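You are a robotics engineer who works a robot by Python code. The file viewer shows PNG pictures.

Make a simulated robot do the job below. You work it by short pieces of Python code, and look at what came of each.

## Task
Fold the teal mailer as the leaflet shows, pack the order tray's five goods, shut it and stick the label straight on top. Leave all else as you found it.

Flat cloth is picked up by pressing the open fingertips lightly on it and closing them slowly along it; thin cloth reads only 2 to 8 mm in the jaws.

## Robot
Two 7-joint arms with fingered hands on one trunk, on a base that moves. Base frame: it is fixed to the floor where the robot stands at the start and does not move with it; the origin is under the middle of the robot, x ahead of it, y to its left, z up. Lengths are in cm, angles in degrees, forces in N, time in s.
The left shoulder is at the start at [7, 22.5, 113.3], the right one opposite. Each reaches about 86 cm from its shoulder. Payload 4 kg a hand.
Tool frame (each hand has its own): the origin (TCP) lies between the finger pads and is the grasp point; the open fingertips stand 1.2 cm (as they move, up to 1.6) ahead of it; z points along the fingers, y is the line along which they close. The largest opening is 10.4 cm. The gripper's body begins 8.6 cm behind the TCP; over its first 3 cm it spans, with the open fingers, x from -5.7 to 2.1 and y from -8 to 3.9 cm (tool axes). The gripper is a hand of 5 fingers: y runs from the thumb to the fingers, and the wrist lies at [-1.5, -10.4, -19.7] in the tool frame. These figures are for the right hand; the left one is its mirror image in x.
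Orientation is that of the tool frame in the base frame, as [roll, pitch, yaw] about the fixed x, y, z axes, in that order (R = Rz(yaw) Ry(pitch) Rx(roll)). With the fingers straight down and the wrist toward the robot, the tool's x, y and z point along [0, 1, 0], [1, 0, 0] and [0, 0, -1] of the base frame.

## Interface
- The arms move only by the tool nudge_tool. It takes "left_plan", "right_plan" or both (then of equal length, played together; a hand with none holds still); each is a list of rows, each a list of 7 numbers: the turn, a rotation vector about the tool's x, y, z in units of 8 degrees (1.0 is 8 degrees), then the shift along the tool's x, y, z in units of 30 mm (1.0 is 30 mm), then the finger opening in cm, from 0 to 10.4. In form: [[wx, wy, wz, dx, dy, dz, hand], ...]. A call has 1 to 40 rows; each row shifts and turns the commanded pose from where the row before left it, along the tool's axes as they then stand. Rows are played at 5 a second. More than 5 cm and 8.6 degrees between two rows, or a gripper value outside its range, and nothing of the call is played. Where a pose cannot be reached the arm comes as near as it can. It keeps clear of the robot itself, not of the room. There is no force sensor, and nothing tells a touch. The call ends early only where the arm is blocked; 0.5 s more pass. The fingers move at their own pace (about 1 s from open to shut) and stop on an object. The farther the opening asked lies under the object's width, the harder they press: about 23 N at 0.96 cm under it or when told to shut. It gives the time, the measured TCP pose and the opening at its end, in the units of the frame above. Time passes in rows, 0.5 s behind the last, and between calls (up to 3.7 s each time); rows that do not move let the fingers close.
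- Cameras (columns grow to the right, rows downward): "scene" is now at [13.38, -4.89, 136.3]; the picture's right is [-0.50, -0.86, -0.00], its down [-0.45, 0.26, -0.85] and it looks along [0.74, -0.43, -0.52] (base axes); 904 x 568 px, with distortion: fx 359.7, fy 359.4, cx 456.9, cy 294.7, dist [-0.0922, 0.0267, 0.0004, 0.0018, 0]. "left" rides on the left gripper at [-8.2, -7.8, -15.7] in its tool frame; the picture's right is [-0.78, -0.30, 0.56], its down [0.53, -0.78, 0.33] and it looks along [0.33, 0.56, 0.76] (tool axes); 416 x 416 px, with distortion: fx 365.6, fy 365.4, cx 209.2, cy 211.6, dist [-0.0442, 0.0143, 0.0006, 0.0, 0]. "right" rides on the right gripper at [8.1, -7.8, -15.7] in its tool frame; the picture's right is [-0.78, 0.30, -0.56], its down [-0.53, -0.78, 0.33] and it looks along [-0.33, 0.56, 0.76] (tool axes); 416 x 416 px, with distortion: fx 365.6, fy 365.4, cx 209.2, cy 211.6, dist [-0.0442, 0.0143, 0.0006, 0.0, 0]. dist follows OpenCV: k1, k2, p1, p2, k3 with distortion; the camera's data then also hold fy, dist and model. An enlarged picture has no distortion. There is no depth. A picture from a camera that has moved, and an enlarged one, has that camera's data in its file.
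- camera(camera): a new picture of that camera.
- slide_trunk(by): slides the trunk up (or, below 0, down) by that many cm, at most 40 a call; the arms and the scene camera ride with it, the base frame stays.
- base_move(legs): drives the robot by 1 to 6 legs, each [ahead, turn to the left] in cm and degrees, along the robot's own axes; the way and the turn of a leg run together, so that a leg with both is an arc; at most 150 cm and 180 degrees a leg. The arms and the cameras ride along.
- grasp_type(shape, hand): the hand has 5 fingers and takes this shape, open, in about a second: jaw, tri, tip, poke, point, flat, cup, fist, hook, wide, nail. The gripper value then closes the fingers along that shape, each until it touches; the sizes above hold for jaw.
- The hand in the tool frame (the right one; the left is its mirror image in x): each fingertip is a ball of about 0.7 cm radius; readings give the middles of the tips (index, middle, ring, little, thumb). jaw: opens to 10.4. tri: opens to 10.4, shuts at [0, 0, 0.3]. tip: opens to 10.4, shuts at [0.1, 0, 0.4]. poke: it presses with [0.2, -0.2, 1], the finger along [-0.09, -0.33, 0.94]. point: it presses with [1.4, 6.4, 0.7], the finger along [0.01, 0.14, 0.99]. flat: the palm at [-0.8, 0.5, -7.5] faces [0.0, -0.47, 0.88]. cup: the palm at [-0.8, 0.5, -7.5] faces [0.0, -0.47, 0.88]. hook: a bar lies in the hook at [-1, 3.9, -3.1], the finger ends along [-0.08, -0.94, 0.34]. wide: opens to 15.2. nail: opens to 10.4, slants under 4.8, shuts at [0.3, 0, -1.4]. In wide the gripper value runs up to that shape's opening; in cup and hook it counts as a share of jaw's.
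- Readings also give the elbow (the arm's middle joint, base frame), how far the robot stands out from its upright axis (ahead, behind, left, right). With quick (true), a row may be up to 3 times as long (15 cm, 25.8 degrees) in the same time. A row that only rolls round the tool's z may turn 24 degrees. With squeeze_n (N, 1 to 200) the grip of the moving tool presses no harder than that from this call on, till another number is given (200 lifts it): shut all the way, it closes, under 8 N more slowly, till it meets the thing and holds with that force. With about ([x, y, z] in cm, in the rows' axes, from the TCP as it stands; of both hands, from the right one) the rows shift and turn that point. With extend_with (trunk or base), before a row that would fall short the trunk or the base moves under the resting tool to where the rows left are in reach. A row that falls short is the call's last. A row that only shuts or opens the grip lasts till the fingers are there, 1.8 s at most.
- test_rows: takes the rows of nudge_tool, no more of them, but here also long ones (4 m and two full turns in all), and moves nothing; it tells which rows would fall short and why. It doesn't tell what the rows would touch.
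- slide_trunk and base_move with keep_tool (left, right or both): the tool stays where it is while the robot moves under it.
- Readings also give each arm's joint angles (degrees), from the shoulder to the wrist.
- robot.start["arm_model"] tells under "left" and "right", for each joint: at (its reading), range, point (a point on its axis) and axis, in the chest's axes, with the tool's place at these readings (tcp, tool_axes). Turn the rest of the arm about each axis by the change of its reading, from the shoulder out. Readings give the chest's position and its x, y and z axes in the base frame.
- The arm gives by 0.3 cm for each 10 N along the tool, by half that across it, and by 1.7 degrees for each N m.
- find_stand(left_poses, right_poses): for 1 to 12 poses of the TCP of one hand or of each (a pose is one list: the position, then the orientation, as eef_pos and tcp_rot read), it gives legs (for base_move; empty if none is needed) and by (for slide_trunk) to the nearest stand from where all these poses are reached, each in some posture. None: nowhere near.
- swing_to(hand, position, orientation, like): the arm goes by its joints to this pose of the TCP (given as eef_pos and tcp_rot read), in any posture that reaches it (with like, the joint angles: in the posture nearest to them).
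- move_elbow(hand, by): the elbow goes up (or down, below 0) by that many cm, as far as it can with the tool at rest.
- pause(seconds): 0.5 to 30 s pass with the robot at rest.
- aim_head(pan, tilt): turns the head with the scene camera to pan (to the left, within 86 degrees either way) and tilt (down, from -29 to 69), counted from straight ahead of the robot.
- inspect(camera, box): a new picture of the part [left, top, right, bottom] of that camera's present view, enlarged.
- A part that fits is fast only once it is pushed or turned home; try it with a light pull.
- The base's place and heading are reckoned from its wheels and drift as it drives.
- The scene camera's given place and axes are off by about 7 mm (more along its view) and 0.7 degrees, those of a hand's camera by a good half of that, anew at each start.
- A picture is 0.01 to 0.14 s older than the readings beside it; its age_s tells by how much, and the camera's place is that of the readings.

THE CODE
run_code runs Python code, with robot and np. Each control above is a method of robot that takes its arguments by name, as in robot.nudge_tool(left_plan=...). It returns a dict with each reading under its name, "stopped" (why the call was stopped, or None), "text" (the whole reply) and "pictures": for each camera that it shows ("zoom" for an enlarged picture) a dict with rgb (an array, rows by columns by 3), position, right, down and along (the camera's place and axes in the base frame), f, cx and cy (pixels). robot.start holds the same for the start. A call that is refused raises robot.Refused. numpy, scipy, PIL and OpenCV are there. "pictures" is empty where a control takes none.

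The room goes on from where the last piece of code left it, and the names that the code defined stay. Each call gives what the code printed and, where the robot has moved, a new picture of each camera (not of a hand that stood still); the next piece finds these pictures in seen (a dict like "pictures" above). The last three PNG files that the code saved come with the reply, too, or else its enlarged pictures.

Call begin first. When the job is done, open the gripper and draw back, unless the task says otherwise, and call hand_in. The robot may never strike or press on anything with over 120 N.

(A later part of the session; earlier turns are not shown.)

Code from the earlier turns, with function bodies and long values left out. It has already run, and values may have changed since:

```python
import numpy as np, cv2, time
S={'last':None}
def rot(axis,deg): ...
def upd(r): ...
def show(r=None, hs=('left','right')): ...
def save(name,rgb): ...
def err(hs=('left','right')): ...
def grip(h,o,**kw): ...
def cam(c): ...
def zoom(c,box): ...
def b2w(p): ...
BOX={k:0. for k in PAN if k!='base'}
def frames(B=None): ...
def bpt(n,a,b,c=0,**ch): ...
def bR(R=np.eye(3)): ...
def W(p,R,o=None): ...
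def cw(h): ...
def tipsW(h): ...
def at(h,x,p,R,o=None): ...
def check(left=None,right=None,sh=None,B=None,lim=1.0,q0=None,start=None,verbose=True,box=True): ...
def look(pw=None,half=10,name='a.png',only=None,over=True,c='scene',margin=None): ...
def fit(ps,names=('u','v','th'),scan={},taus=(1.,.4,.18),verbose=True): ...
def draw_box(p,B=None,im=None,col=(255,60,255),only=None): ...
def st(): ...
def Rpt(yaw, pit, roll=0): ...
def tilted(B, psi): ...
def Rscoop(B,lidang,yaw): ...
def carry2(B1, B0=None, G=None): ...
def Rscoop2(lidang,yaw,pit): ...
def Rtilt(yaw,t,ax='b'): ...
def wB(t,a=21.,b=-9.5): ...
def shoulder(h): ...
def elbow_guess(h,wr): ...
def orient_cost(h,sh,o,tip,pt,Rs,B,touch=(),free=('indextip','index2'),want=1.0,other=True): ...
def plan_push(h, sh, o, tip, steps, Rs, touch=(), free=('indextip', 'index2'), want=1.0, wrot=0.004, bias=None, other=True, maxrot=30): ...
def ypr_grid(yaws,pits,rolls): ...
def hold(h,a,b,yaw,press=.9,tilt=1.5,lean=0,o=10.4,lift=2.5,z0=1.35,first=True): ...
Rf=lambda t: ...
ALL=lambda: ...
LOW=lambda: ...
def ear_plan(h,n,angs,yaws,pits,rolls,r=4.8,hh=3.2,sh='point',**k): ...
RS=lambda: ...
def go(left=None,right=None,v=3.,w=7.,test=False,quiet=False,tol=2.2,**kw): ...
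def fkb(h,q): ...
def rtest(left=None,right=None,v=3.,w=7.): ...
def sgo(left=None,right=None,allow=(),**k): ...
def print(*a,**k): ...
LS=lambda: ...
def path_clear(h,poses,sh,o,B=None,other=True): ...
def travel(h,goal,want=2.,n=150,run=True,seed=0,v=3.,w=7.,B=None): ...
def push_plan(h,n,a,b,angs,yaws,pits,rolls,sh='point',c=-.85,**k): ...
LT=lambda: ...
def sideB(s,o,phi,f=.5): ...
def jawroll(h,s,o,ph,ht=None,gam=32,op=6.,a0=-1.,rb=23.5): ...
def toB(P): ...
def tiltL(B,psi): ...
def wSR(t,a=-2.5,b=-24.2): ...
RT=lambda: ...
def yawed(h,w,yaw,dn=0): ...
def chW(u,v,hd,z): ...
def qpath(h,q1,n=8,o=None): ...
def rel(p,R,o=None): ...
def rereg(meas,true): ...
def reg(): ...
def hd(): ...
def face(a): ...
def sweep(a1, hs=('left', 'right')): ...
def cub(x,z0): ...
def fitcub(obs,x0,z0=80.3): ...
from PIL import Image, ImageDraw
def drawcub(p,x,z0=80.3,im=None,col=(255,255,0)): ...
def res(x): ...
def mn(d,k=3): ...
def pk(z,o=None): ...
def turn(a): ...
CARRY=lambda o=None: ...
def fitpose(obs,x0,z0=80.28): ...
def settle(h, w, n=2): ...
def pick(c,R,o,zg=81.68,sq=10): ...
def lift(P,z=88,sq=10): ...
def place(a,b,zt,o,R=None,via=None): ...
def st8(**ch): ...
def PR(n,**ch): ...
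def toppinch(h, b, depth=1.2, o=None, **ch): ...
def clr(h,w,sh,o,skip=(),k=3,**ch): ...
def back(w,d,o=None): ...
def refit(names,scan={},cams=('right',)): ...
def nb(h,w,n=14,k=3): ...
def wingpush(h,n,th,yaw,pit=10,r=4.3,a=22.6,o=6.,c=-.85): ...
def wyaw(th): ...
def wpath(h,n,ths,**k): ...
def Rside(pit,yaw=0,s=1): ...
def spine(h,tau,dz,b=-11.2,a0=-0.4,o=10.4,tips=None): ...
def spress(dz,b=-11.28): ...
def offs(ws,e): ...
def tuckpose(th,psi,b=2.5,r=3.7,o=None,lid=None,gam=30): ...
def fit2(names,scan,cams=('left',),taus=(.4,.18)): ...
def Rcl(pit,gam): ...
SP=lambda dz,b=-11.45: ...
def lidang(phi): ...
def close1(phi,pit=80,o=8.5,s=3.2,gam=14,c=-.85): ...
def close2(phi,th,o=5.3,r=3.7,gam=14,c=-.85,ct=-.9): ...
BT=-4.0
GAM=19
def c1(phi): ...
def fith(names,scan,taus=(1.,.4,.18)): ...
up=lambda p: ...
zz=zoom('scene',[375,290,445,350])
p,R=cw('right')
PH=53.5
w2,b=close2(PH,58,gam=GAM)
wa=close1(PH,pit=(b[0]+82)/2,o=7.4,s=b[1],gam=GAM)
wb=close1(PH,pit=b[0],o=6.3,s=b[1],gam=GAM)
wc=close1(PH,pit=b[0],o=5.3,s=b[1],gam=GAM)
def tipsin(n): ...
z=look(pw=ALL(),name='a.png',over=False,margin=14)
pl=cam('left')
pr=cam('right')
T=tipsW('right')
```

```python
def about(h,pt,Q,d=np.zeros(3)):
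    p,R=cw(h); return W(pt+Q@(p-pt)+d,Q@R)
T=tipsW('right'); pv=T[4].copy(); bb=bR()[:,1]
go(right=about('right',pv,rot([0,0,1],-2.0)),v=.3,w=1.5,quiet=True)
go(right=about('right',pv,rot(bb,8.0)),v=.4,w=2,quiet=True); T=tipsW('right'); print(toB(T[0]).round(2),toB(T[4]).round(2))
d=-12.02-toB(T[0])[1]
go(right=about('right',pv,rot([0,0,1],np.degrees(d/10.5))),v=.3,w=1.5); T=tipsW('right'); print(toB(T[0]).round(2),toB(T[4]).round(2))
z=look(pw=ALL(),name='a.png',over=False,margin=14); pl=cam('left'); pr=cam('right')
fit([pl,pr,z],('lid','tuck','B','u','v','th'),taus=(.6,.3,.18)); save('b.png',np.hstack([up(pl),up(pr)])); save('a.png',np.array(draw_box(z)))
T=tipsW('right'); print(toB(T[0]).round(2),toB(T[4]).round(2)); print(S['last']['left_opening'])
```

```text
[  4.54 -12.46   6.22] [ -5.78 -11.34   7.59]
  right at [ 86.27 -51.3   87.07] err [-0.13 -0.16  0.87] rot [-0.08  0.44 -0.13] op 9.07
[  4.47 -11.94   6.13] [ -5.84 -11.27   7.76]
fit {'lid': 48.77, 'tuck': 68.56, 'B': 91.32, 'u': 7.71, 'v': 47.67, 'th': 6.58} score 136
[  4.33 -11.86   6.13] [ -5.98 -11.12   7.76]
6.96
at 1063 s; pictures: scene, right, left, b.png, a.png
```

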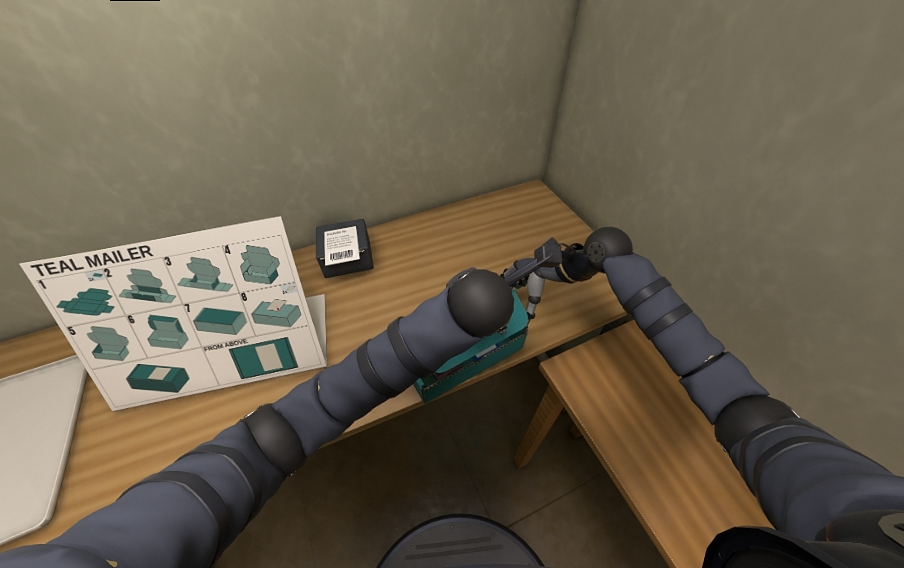

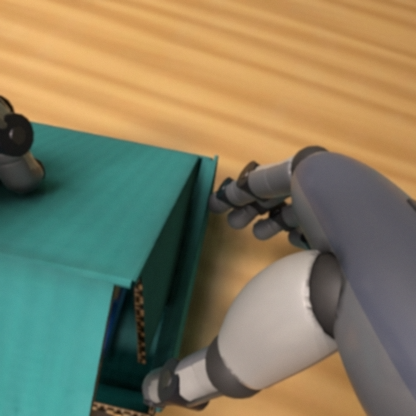

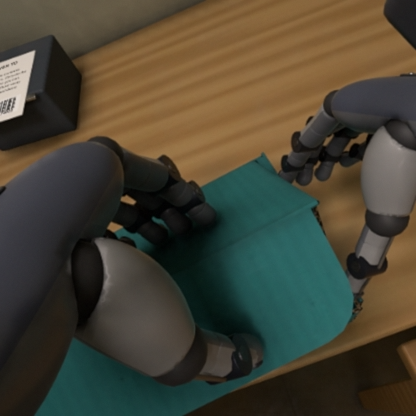

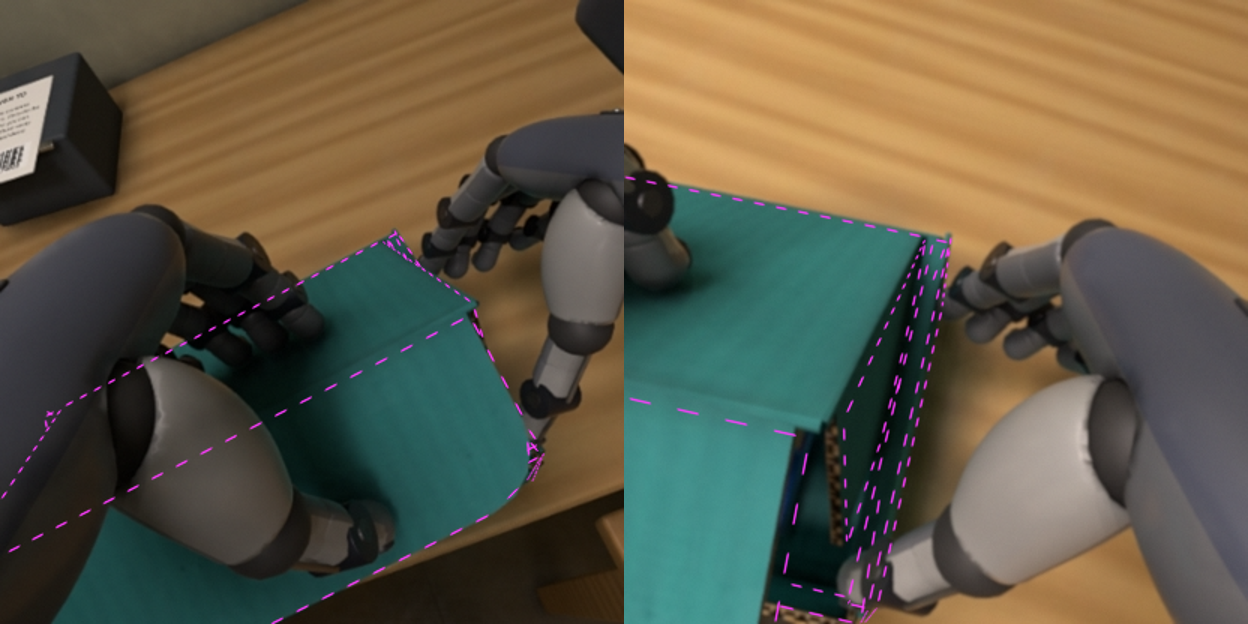

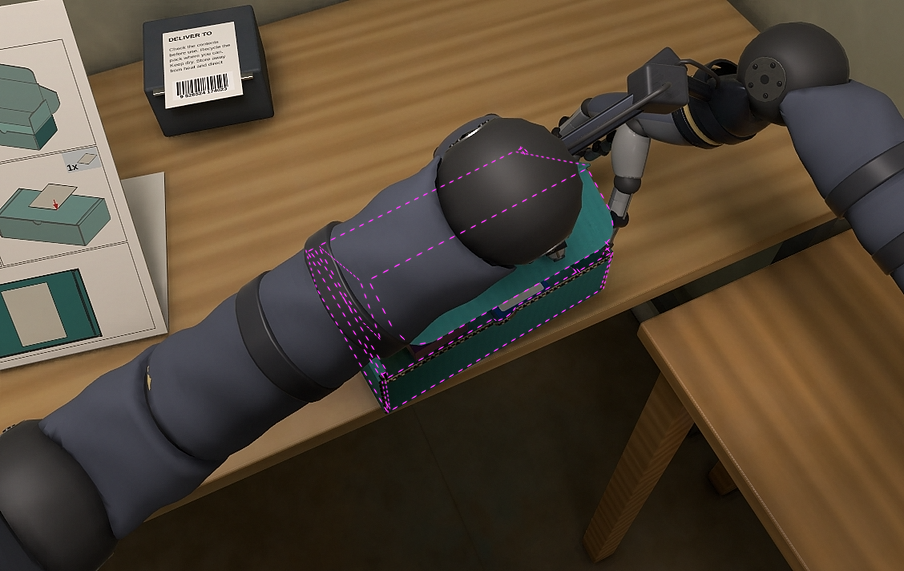

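```python
grip('left',7.0); print(S['last']['left_fingertips'])
O2=7.0
def c2(phi,th,Bang,r=3.7):
    B0=BOX['B']; BOX['B']=Bang
    try: w,b=close2(phi,th,o=O2,r=r,gam=GAM)
    finally: BOX['B']=B0
    return (w[0],w[1],None),b
seq=[(51,60,91.3),(52,70,91),(52,80,90),(53,90,88.5),(54,98,87)]
ws=[c2(*s) for s in seq]; print([np.round(b,1).tolist() for w,b in ws])
ws=[w for w,b in ws]
print({k:v for k,v in check(left=ws,lim=4,verbose=False,box=False)['left'].items() if v[0]<8})
if rtest(left=ws):
    go(left=ws[0],v=.4,w=2); upd(robot.pause(seconds=.5)); print(S['last']['left_opening'],tipsin('lid')[:3],tipsin('tuck')[4])
    go(left=ws[1:4],v=.4,w=2)
    BOX.update(B=89,lid=54,tuck=85)
    def fit3(names=('lid','tuck','B','u','v','th'),scan={},taus=(.6,.3,.18)):
        z=look(pw=ALL(),name='a.png',over=False,margin=14); pl=cam('left'); pr=cam('right')
        fit([pl,pr,z],names,scan=scan,taus=taus); save('b.png',np.hstack([up(pl),up(pr)])); save('a.png',np.array(draw_box(z)))
        T=tipsW('right'); print('holder',toB(T[0]).round(2),toB(T[4]).round(2)); print('left',S['last']['left_opening'],tipsin('lid')[1:3],tipsin('tuck')[4])
        print('phi %.1f'%(BOX['lid']+BOX['B']-90),'tuck tip',toB(bpt('tuck',33.18,0)),'F top',toB(bpt('F',-13.73,4)))
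    fit3(scan={'lid':(48,62,1),'tuck':(70,98,2),'B':(84,93,1)})
```

```text
left open 6.89 tips [[-0.61, 4.14, 0.38], [1.08, 4.23, 0.42], [2.6, 4.27, 0.1], [4.19, 4.22, -1.32], [-0.03, -4.17, 0.27]]
[[-0.61, 4.14, 0.38], [1.08, 4.23, 0.42], [2.6, 4.27, 0.1], [4.19, 4.22, -1.32], [-0.03, -4.17, 0.27]]
[[102.8, 5.2], [98.2, 5.5], [95.8, 5.9], [93.0, 6.4], [91.0, 6.8]]
{'other': (1.1, 'camera/camera', 5)}
  left at [ 81.7  -44.78  94.36] err [-0.09 -0.16  0.08] rot [-0.11  0.01  0.13] op 7.11
7.18 [[22.44, -5.31, -1.13], [21.98, -3.65, -0.66], [21.8, -2.08, -0.59]] [30.77, -4.09, -1.53]
  left at [ 82.37 -44.43  92.86] err [-0.18 -0.3   0.13] rot [-0.12  0.36  0.02] op 7.05
fit {'lid': 55.6, 'tuck': 80.61, 'B': 90.19, 'u': 7.58, 'v': 47.75, 'th': 6.86} score 141
holder [  4.4  -11.94   6.09] [ -5.82 -11.19   7.68]
left 7.05 [[20.75, -3.44, -1.22], [20.55, -1.83, -1.16]] [30.03, -4.26, -0.93]
phi 55.8 tuck tip [-8.29  0.   10.14] F top [-7.13  3.98  6.84]
at 1068 s; pictures: scene, left, b.png, a.png
```

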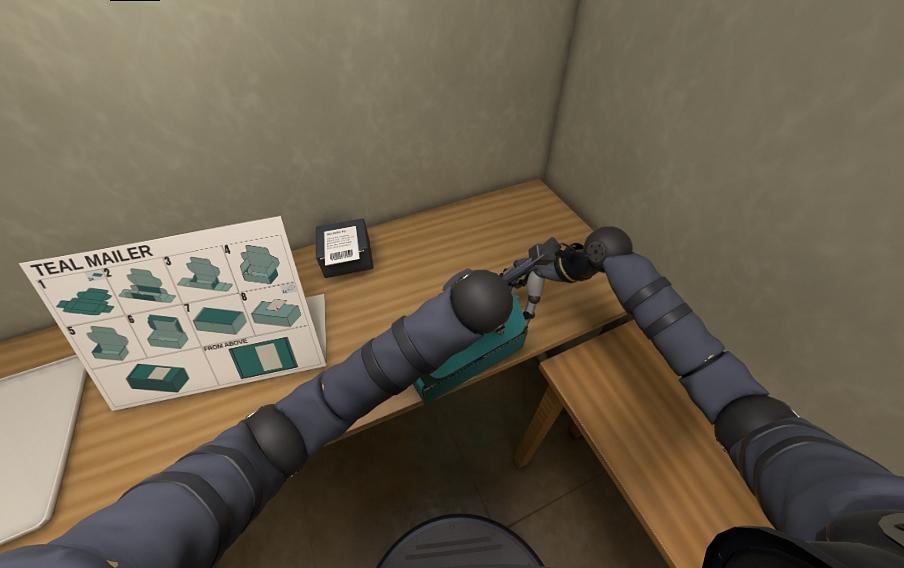

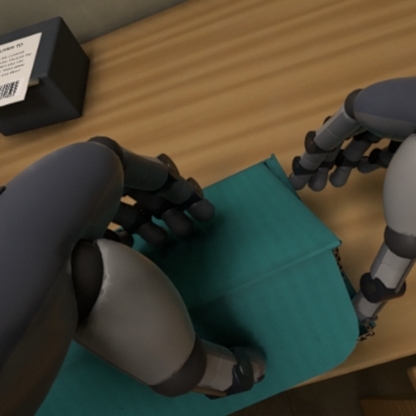

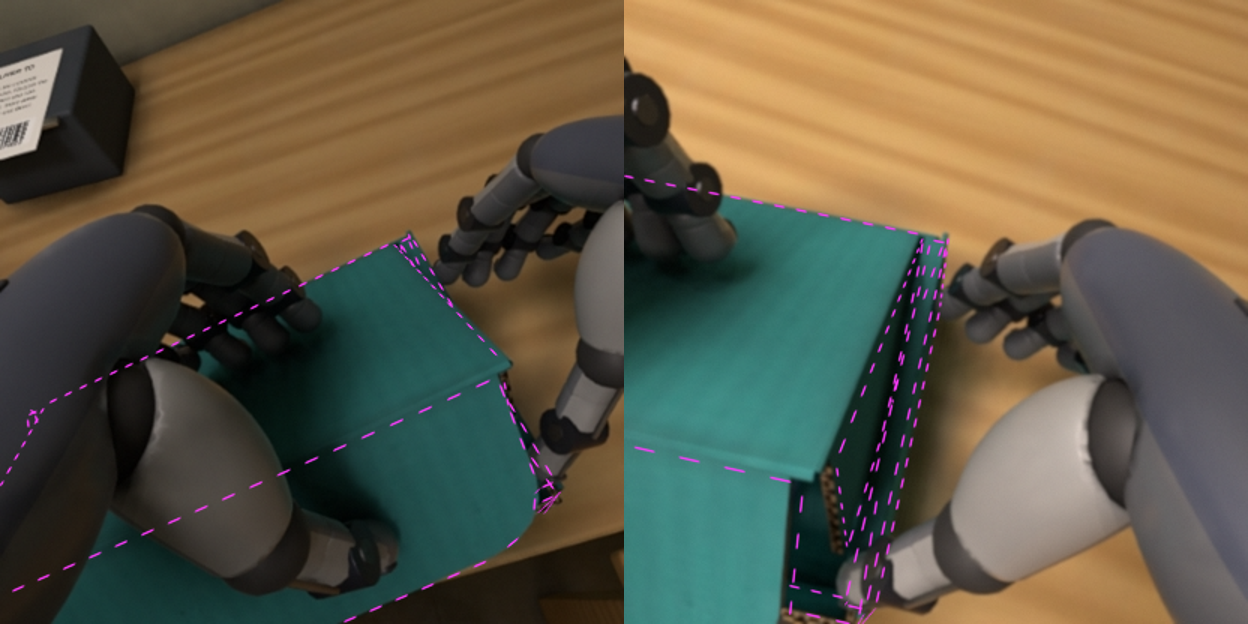

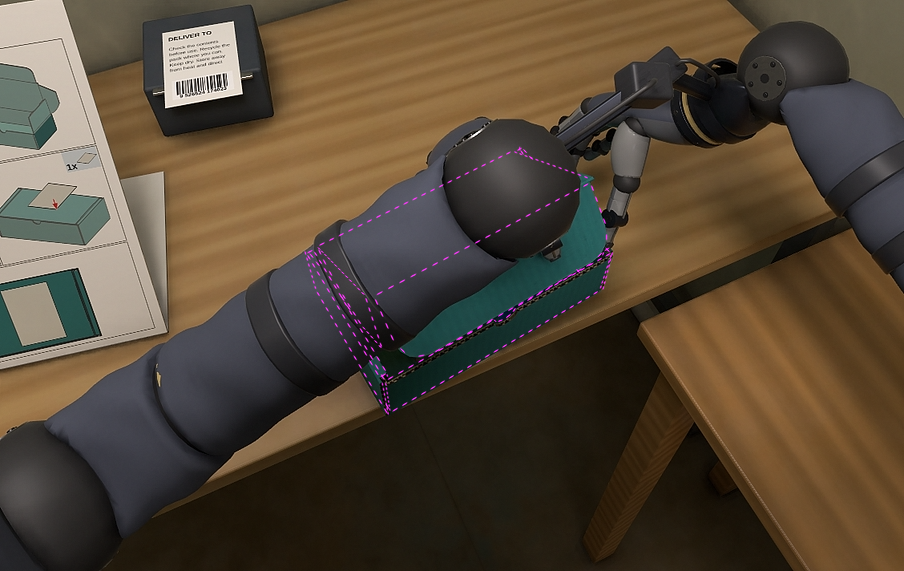

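```python
def c3(phi,th,Bang,pit,r,ct=-.9):
    P=bpt('tuck',27.11+r,BT-.2,ct,B=Bang,lid=phi+90-Bang,tuck=th)
    return at('left',(0,-4.2,.3),P,Rcl(pit,GAM),None)
print(toB(tipsW('left')[4]))
ws=[c3(55.5,90,89.5,89,3.0),c3(55,98,88,86,3.05),c3(55,105,87,84,3.1)]
print([toB(b2w(w[0]+w[1]@np.array([0,-4.2,.3]))).round(2) for w in ws])
print({k:v for k,v in check(left=ws,lim=4,verbose=False,box=False)['left'].items() if v[0]<8})
go(left=ws[:2],v=.3,w=2)
BOX.update(tuck=90); fit3(scan={'lid':(50,62,1),'tuck':(80,102,2),'B':(84,93,1)})
```

```text
[-6.9  -4.26 12.95]
[array([-6.45, -4.18, 12.64]), array([-5.97, -4.18, 12.4 ]), array([-5.59, -4.18, 12.1 ])]
{'other': (1.5, 'camera/camera', 2)}
  left at [ 82.63 -44.22  93.15] err [-0.2  -0.23  0.19] rot [-0.28  0.21 -0.53] op 6.98
fit {'lid': 52.34, 'tuck': 89.95, 'B': 89.81, 'u': 7.55, 'v': 47.78, 'th': 7.11} score 125
holder [  4.38 -11.93   6.24] [ -5.91 -11.04   7.7 ]
left 6.98 [[21.01, -3.22, -1.59], [20.84, -1.61, -1.53]] [30.76, -4.2, -0.5]
phi 52.2 tuck tip [-7.29 -0.   10.45] F top [-7.13  3.98  6.84]
at 1069 s; pictures: scene, left, b.png, a.png
```

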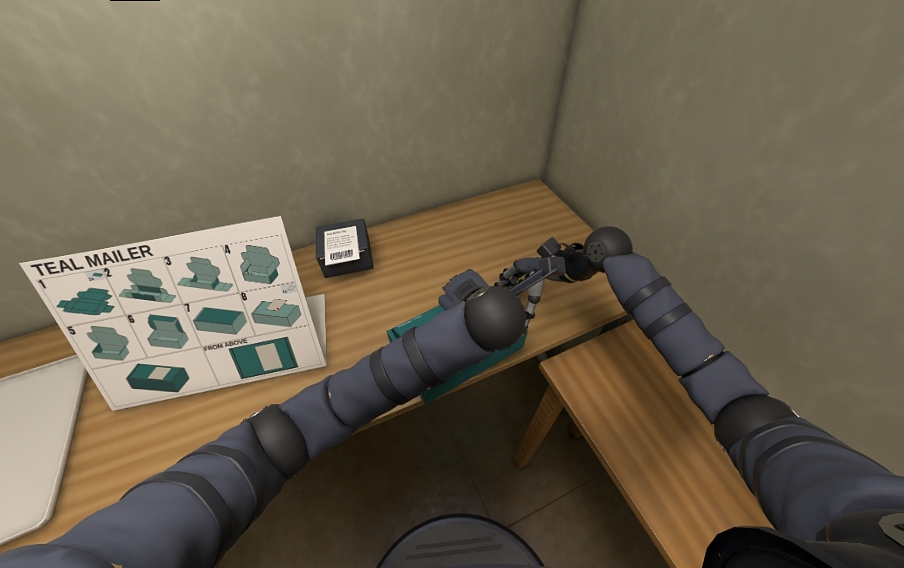

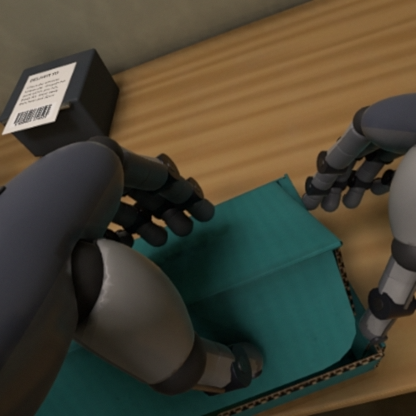

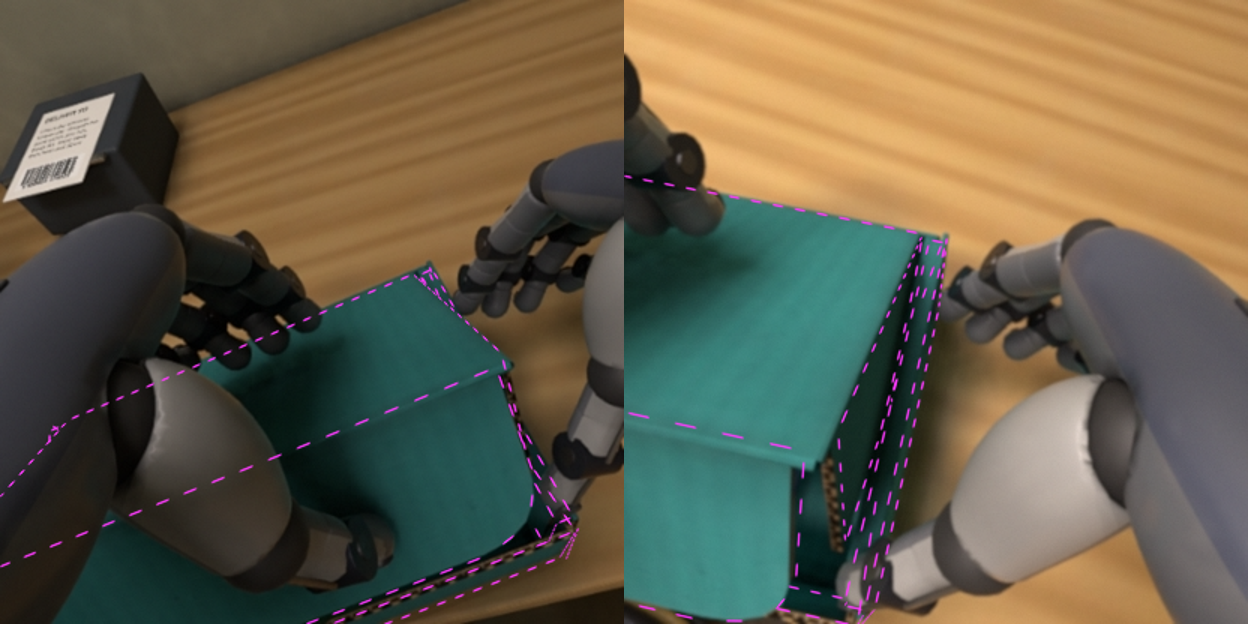

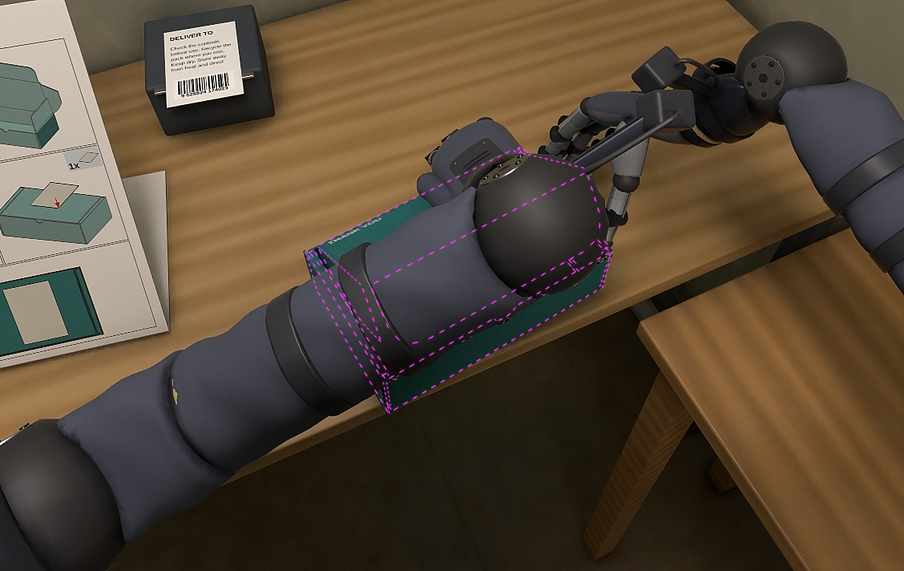

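```python
print(toB(tipsW('left')[4]))
ws=[c3(55,103,89,84,3.25,ct=-.75),c3(57,107,89,81,3.25,ct=-.75),c3(59.5,107,89,78,3.25,ct=-.75)]
print([toB(b2w(w[0]+w[1]@np.array([0,-4.2,.3]))).round(2) for w in ws])
go(left=ws,v=.3,w=2)
BOX.update(tuck=102,lid=59); fit3(scan={'lid':(54,66,1),'tuck':(92,112,2),'B':(84,93,1)})
```

```text
[-6.31 -4.2  12.53]
[array([-5.82, -4.18, 11.98]), array([-5.81, -4.18, 11.41]), array([-5.99, -4.18, 10.85])]
  left at [ 82.43 -44.09  92.06] err [-0.18 -0.25  0.11] rot [ 0.07  0.42 -0.11] op 7.2
fit {'lid': 58.07, 'tuck': 99.68, 'B': 91.51, 'u': 7.81, 'v': 47.84, 'th': 6.75} score 149
holder [  4.19 -11.94   6.27] [ -6.11 -11.1    7.71]
left 7.2 [[20.67, -2.8, -1.95], [20.59, -1.19, -1.84]] [30.29, -4.42, -0.64]
phi 59.6 tuck tip [-6.94 -0.    8.15] F top [-7.13  3.98  6.84]
at 1071 s; pictures: scene, left, b.png, a.png
```

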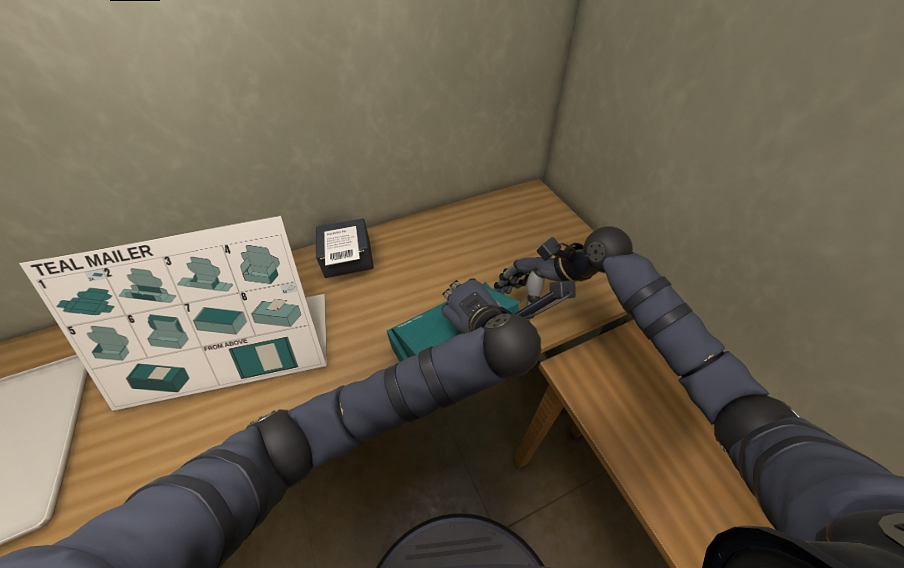

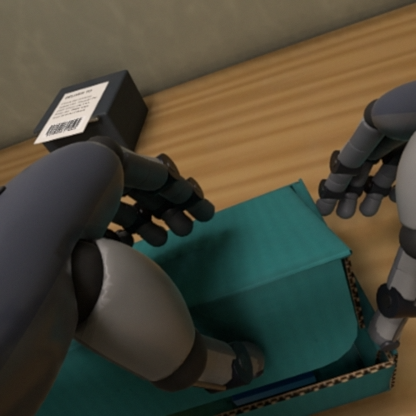

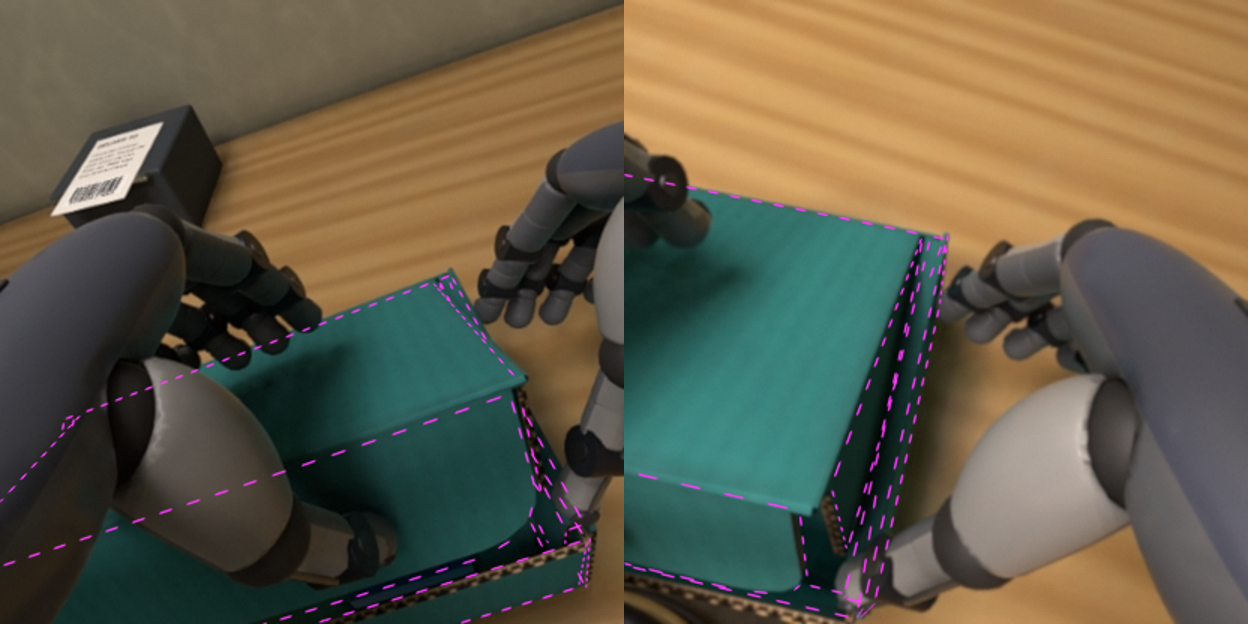

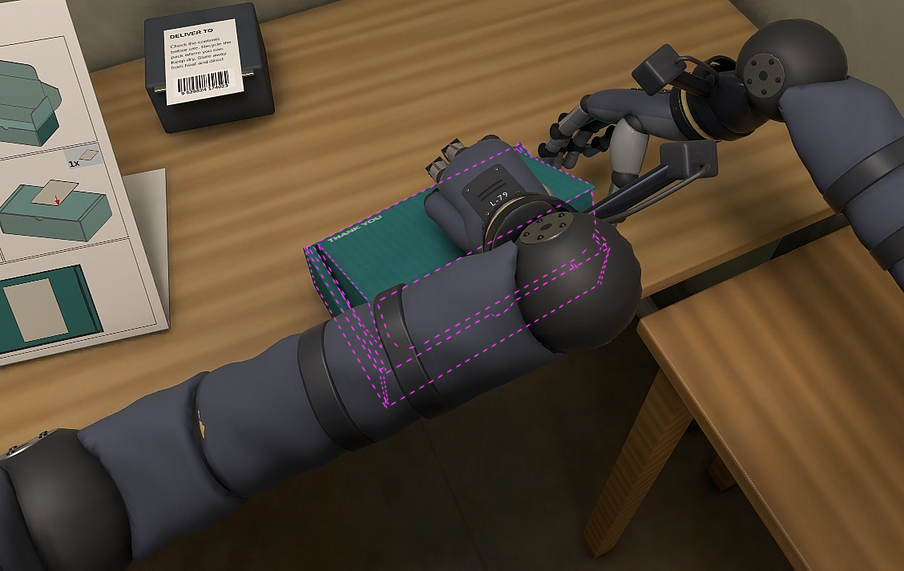

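```python
ws=[c3(61.5,108.5,89,77,3.25,ct=-.75),c3(64,109,89,76.5,3.25,ct=-.75),c3(66.5,108,89,76,3.25,ct=-.75),c3(69,106,89,75,3.25,ct=-.75)]
print([toB(b2w(w[0]+w[1]@np.array([0,-4.2,.3]))).round(2) for w in ws])
print({k:v for k,v in check(left=ws,lim=4,verbose=False,box=False)['left'].items() if v[0]<8})
go(left=ws,v=.3,w=2)
BOX.update(tuck=100,lid=68); fit3(('lid','tuck','B','F','u','v','th'),scan={'lid':(62,74,1),'tuck':(92,112,2),'B':(84,93,1)})
```

```text
[array([-6.05, -4.18, 10.36]), array([-6.16, -4.18,  9.77]), array([-6.33, -4.18,  9.21]), array([-6.52, -4.18,  8.66])]
{'other': (2.2, 'camera/camera', 0)}
  left at [ 82.1  -44.09  90.09] err [-0.14 -0.25  0.13] rot [-0.06  0.18 -0.18] op 6.94
fit {'lid': 66.53, 'tuck': 105.66, 'B': 91.47, 'F': 87.79, 'u': 7.74, 'v': 47.8, 'th': 6.9} score 178
holder [  4.24 -11.94   6.23] [ -6.06 -11.06   7.69]
left 6.94 [[19.9, -2.64, -1.22], [19.83, -1.03, -1.1]] [30.31, -4.28, -0.6]
phi 68.0 tuck tip [-6.36  0.    6.03] F top [-7.18  3.98  6.84]
at 1073 s; pictures: scene, left, b.png, a.png
```

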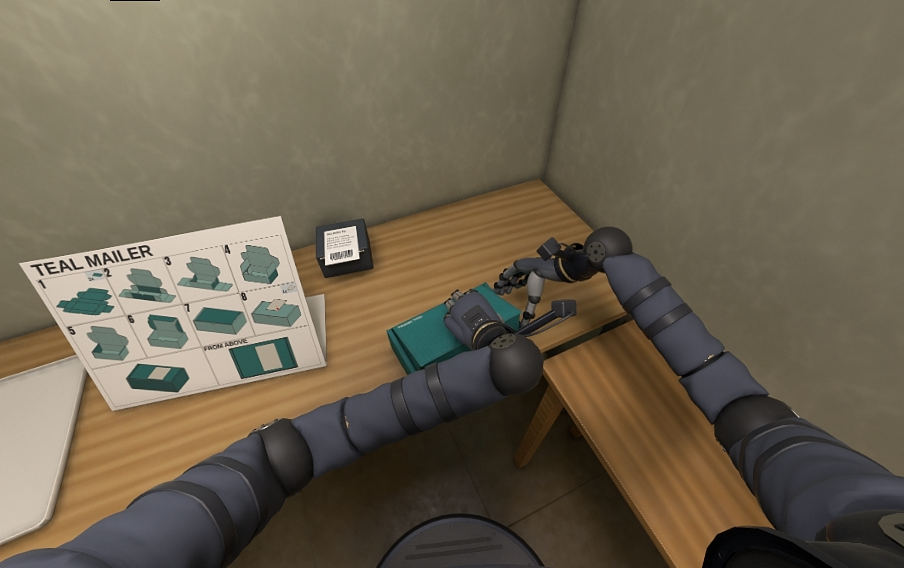

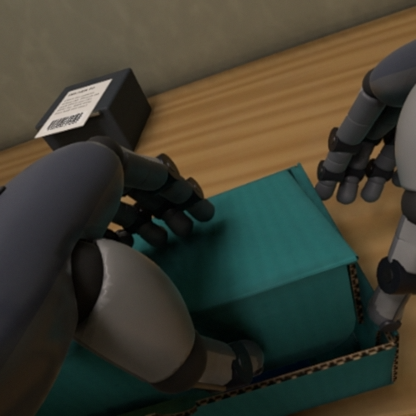

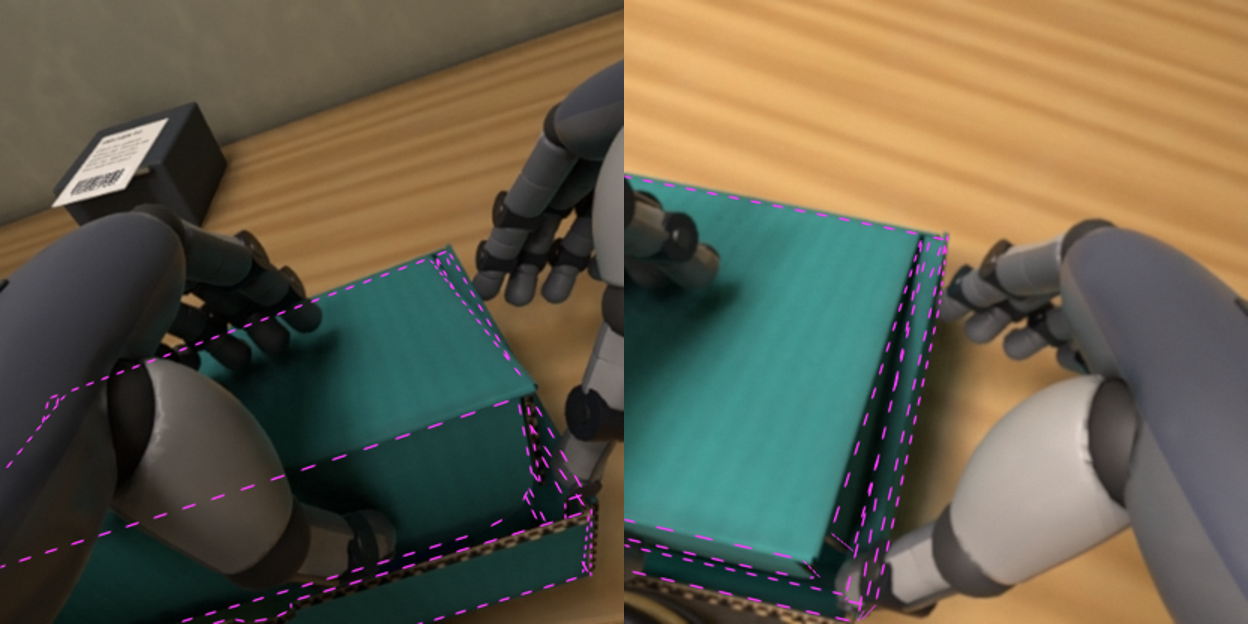

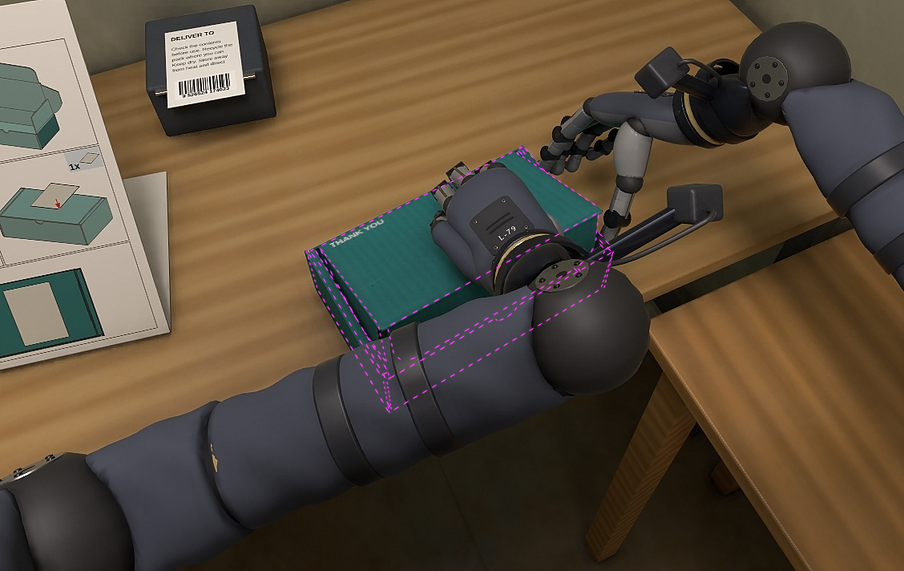

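```python
def c4(phi,s,pit):
    return at('left',(-1.1,4.25,.4),bpt('lid',27.11-s,-2.7,-.8,lid=lidang(phi)),Rcl(pit,GAM),None)
seq=[(70.5,7.1,77.5),(71,6.2,79),(71.5,5.2,79),(73,4.4,78),(77,3.9,77)]
ws=[c4(*s) for s in seq]
for s,w in zip(seq,ws): print(s,toB(b2w(w[0]+w[1]@np.array([0,-4.2,.3]))).round(2),clr('left',w,'jaw',7.,lid=lidang(s[0]),tuck=97,k=3))
print({k:v for k,v in check(left=ws,lim=4,verbose=False,box=False)['left'].items() if v[0]<8})
go(left=ws,v=.35,w=2)
BOX.update(tuck=94,lid=76); fit3(('lid','tuck','B','F','u','v','th'),scan={'lid':(70,84,1),'tuck':(84,102,2),'B':(84,93,1)})
```

```text
(70.5, 7.1, 77.5) [-7.13 -4.29  8.42] [(-0.2, 'lid', 'ringtip'), (-0.2, 'tuck', 'thumbtip'), (0.7, 'F', 'thumbtip')]
(71, 6.2, 79) [-8.05 -4.22  8.87] [(-0.2, 'lid', 'ringtip'), (0.8, 'tuck', 'thumbtip'), (1.4, 'F', 'thumbtip')]
(71.5, 5.2, 79) [-9.02 -4.22  9.13] [(-0.2, 'lid', 'ringtip'), (1.8, 'tuck', 'thumbtip'), (2.1, 'F', 'thumbtip')]
(73, 4.4, 78) [-9.84 -4.27  9.02] [(-0.2, 'lid', 'ringtip'), (2.6, 'F', 'thumbtip'), (2.6, 'tuck', 'thumbtip')]
(77, 3.9, 77) [-10.51  -4.31   8.41] [(-0.2, 'lid', 'ringtip'), (2.7, 'tuck', 'little2'), (2.9, 'F', 'thumbtip')]
{'table': (7.7, 'thumbtip', 0), 'other': (2.8, 'camera/camera', 0)}
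  left at [ 78.58 -45.46  89.79] err [ 0.08 -0.18  0.21] rot [ 0.15 -0.15  0.1 ] op 7.26
fit {'lid': 79.45, 'tuck': 83.82, 'B': 92.67, 'F': 85.41, 'u': 7.09, 'v': 48.17, 'th': 10.53} score 148
holder [  4.2  -12.55   6.27] [ -6.02 -11.06   7.75]
left 7.26 [[22.56, -3.21, -1.86], [22.38, -1.48, -1.75]] [28.1, -4.31, -3.39]
phi 82.1 tuck tip [-8.14 -0.    2.98] F top [-7.46  3.98  6.82]
at 1076 s; pictures: scene, left, b.png, a.png
```

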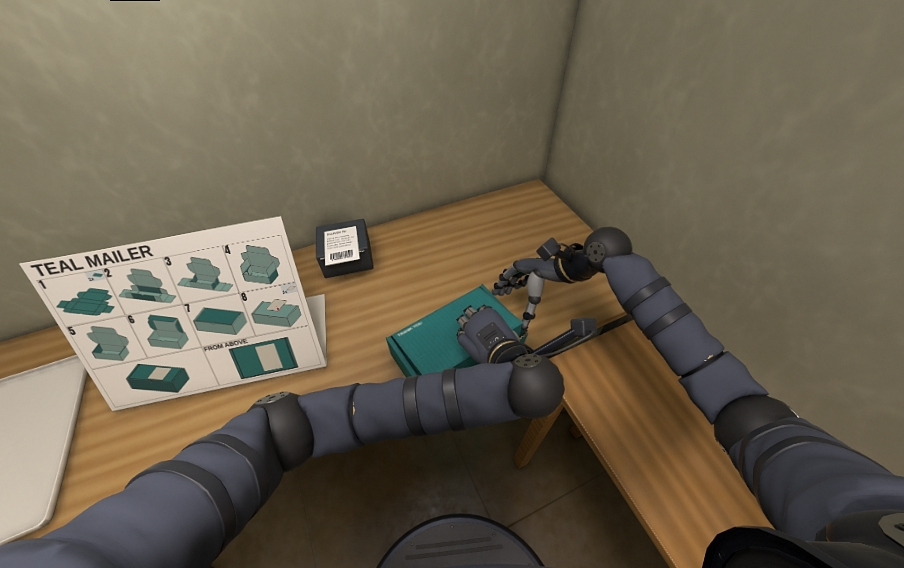

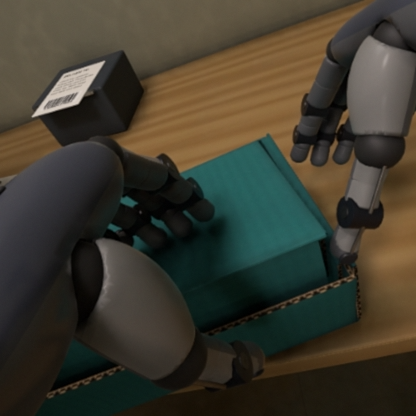

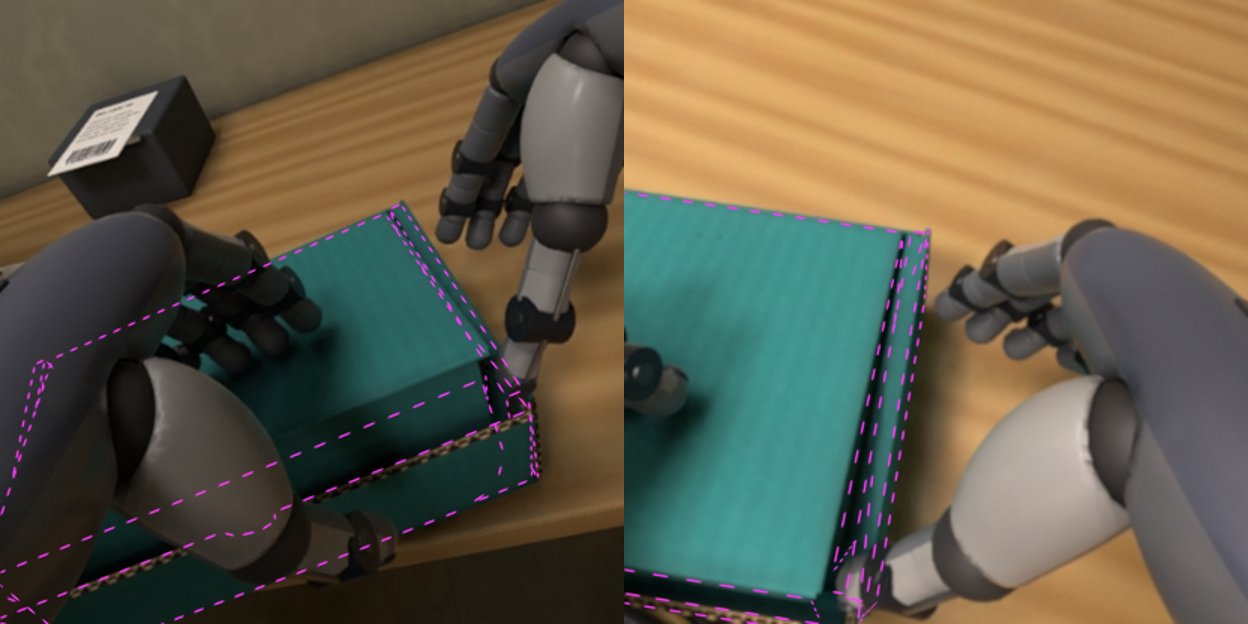

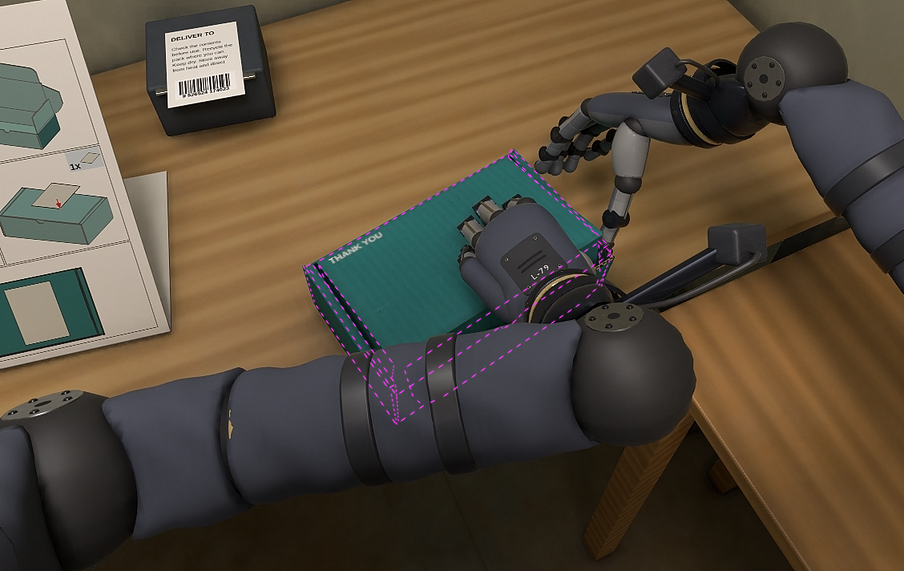

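```python
p,R=cw('right'); bb=bR()[:,1]
go(right=[W(p+[0,0,1.1],R),W(p+[0,0,2.2]-bb*1.2,R)],v=.4,quiet=True); sgo(right=W(p+[1,0,5]-bb*6,R),v=2,quiet=True)
p,R=cw('left'); T=tipsW('left'); print([toB(t).round(2) for t in T])
dz=toB(T[2])[2]-7.85
go(left=[W(p+[0,0,-dz*.5],R),W(p+[0,0,-dz],R)],v=.3); print([toB(t).round(2) for t in tipsW('left')])
BOX.update(tuck=88,lid=88,B=91); fit3(('lid','B','F','u','v','th'),scan={'lid':(82,94,1),'B':(84,93,1)})
```

```text
chk right n 3 ikerr 0.0 margin 41 {}
[array([-2.14, -4.86, 10.42]), array([-2.04, -3.23,  9.78]), array([-1.83, -1.56,  9.71]), array([-2.01,  0.2 , 10.42]), array([-10.34,  -4.37,   8.45])]
  left at [ 78.48 -45.44  87.79] err [-0.02 -0.16  0.06] rot [0.38 0.12 0.23] op 7.26
[array([-2.12, -4.77,  8.55]), array([-2.02, -3.14,  7.91]), array([-1.79, -1.39,  7.82]), array([-1.99,  0.3 ,  8.55]), array([-10.33,  -4.26,   6.58])]
fit {'lid': 90.41, 'B': 91.3, 'F': 85.96, 'u': 6.97, 'v': 48.16, 'th': 10.58} score 170
holder [  5.22 -18.78  10.66] [ -5.15 -17.46  11.86]
left 7.26 [[22.31, -3.15, -1.3], [22.08, -1.4, -1.21]] [27.02, -4.26, -3.54]
phi 91.7 tuck tip [-6.69  0.    0.56] F top [-7.39  3.98  6.83]
at 1081 s; pictures: scene, right, left, b.png, a.png
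```

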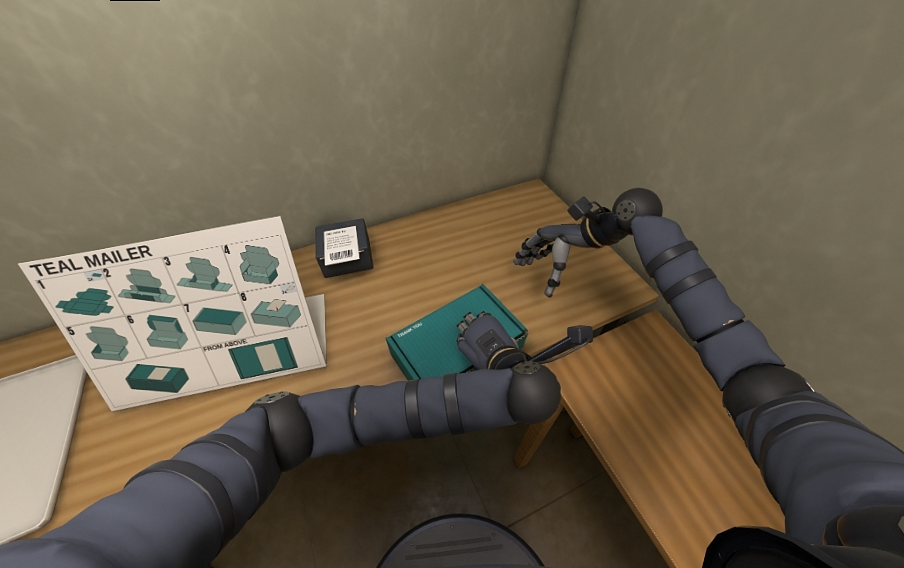

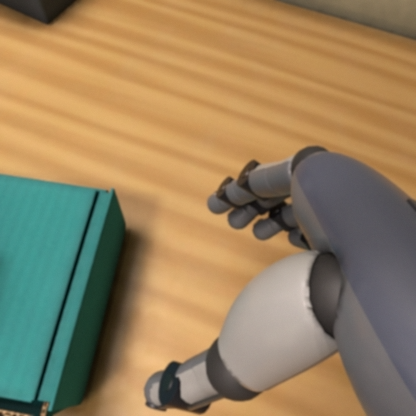

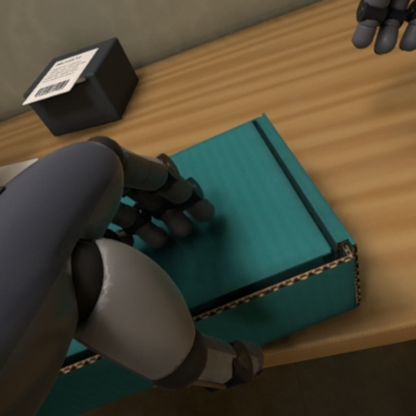

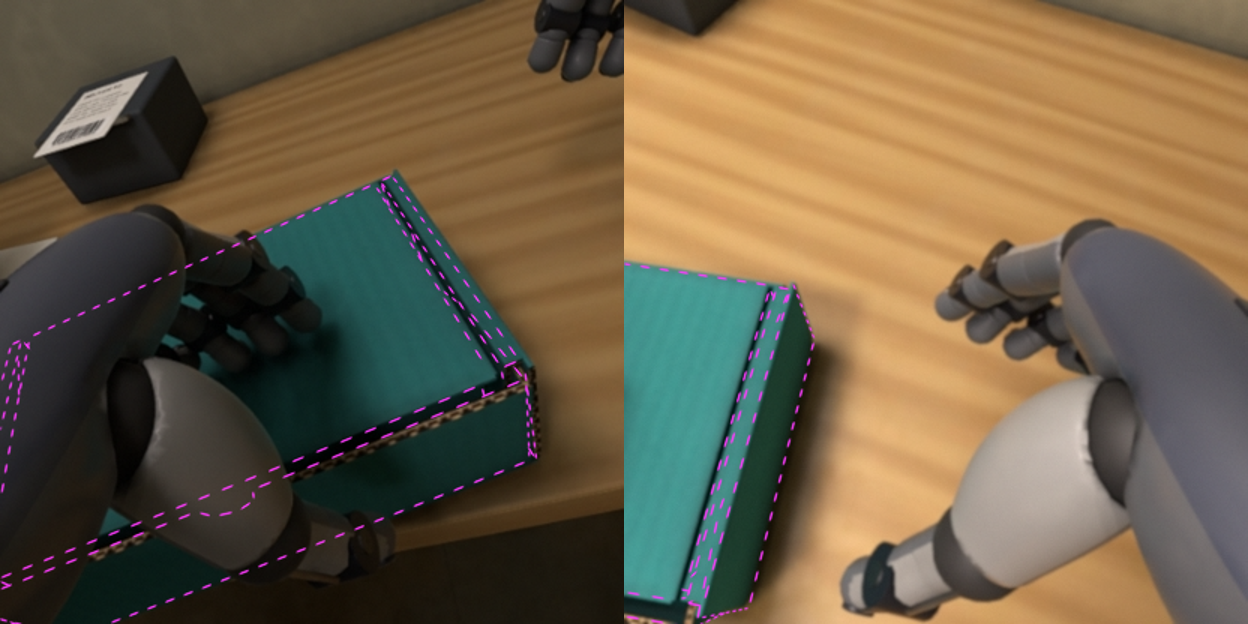

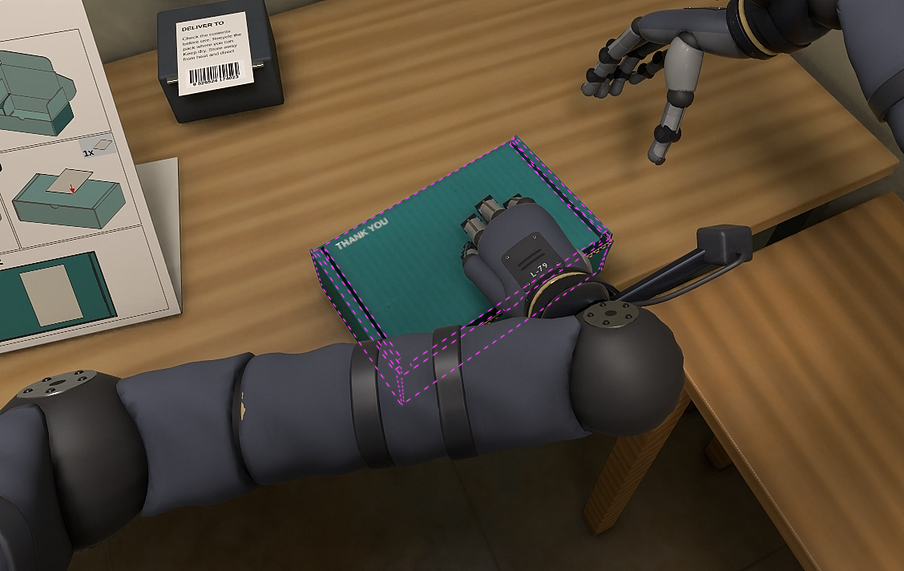

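```python
p,R=cw('left'); go(left=W(p+[0,0,-.25],R),v=.15); print([toB(t).round(2) for t in tipsW('left')[1:3]])
go(left=W(p+[0,0,1.0],R),v=.3,quiet=True); sgo(left=W(p+[0,0,4.0],R),v=1,quiet=True)
sgo(left=[W([10,66,104],Rpt(-35,55))],v=2.5)
upd(robot.pause(seconds=2))
z=refit(('lid','B','F','u','v','th'),{'lid':(78,94,1),'B':(84,93,1)},cams=('right',)); print('phi',BOX['lid']+BOX['B']-90)
z=look(pw=ALL(),name='b.png',over=False,margin=8)
```

```text
left at [ 78.42 -45.52  87.6 ] err [-0.08 -0.24  0.12] rot [0.41 0.03 0.26] op 7.26
[array([-1.99, -3.2 ,  7.73]), array([-1.84, -1.55,  7.53])]
 chk left n 2 ikerr 0.0 margin 7 {}
 chk left n 14 ikerr 0.9 margin 2 {}
  left at [ 82.3  -21.48 103.8 ] err [ 0.12 -0.21 -0.2 ] rot [ 0.17  0.14 -0.17] op 7.26
fit {'lid': 91.58, 'B': 91.33, 'F': 86.68, 'u': 6.87, 'v': 48.19, 'th': 10.46} score 200
phi 92.91326073292089
at 1090 s; pictures: scene, left, a.png, b.png
```

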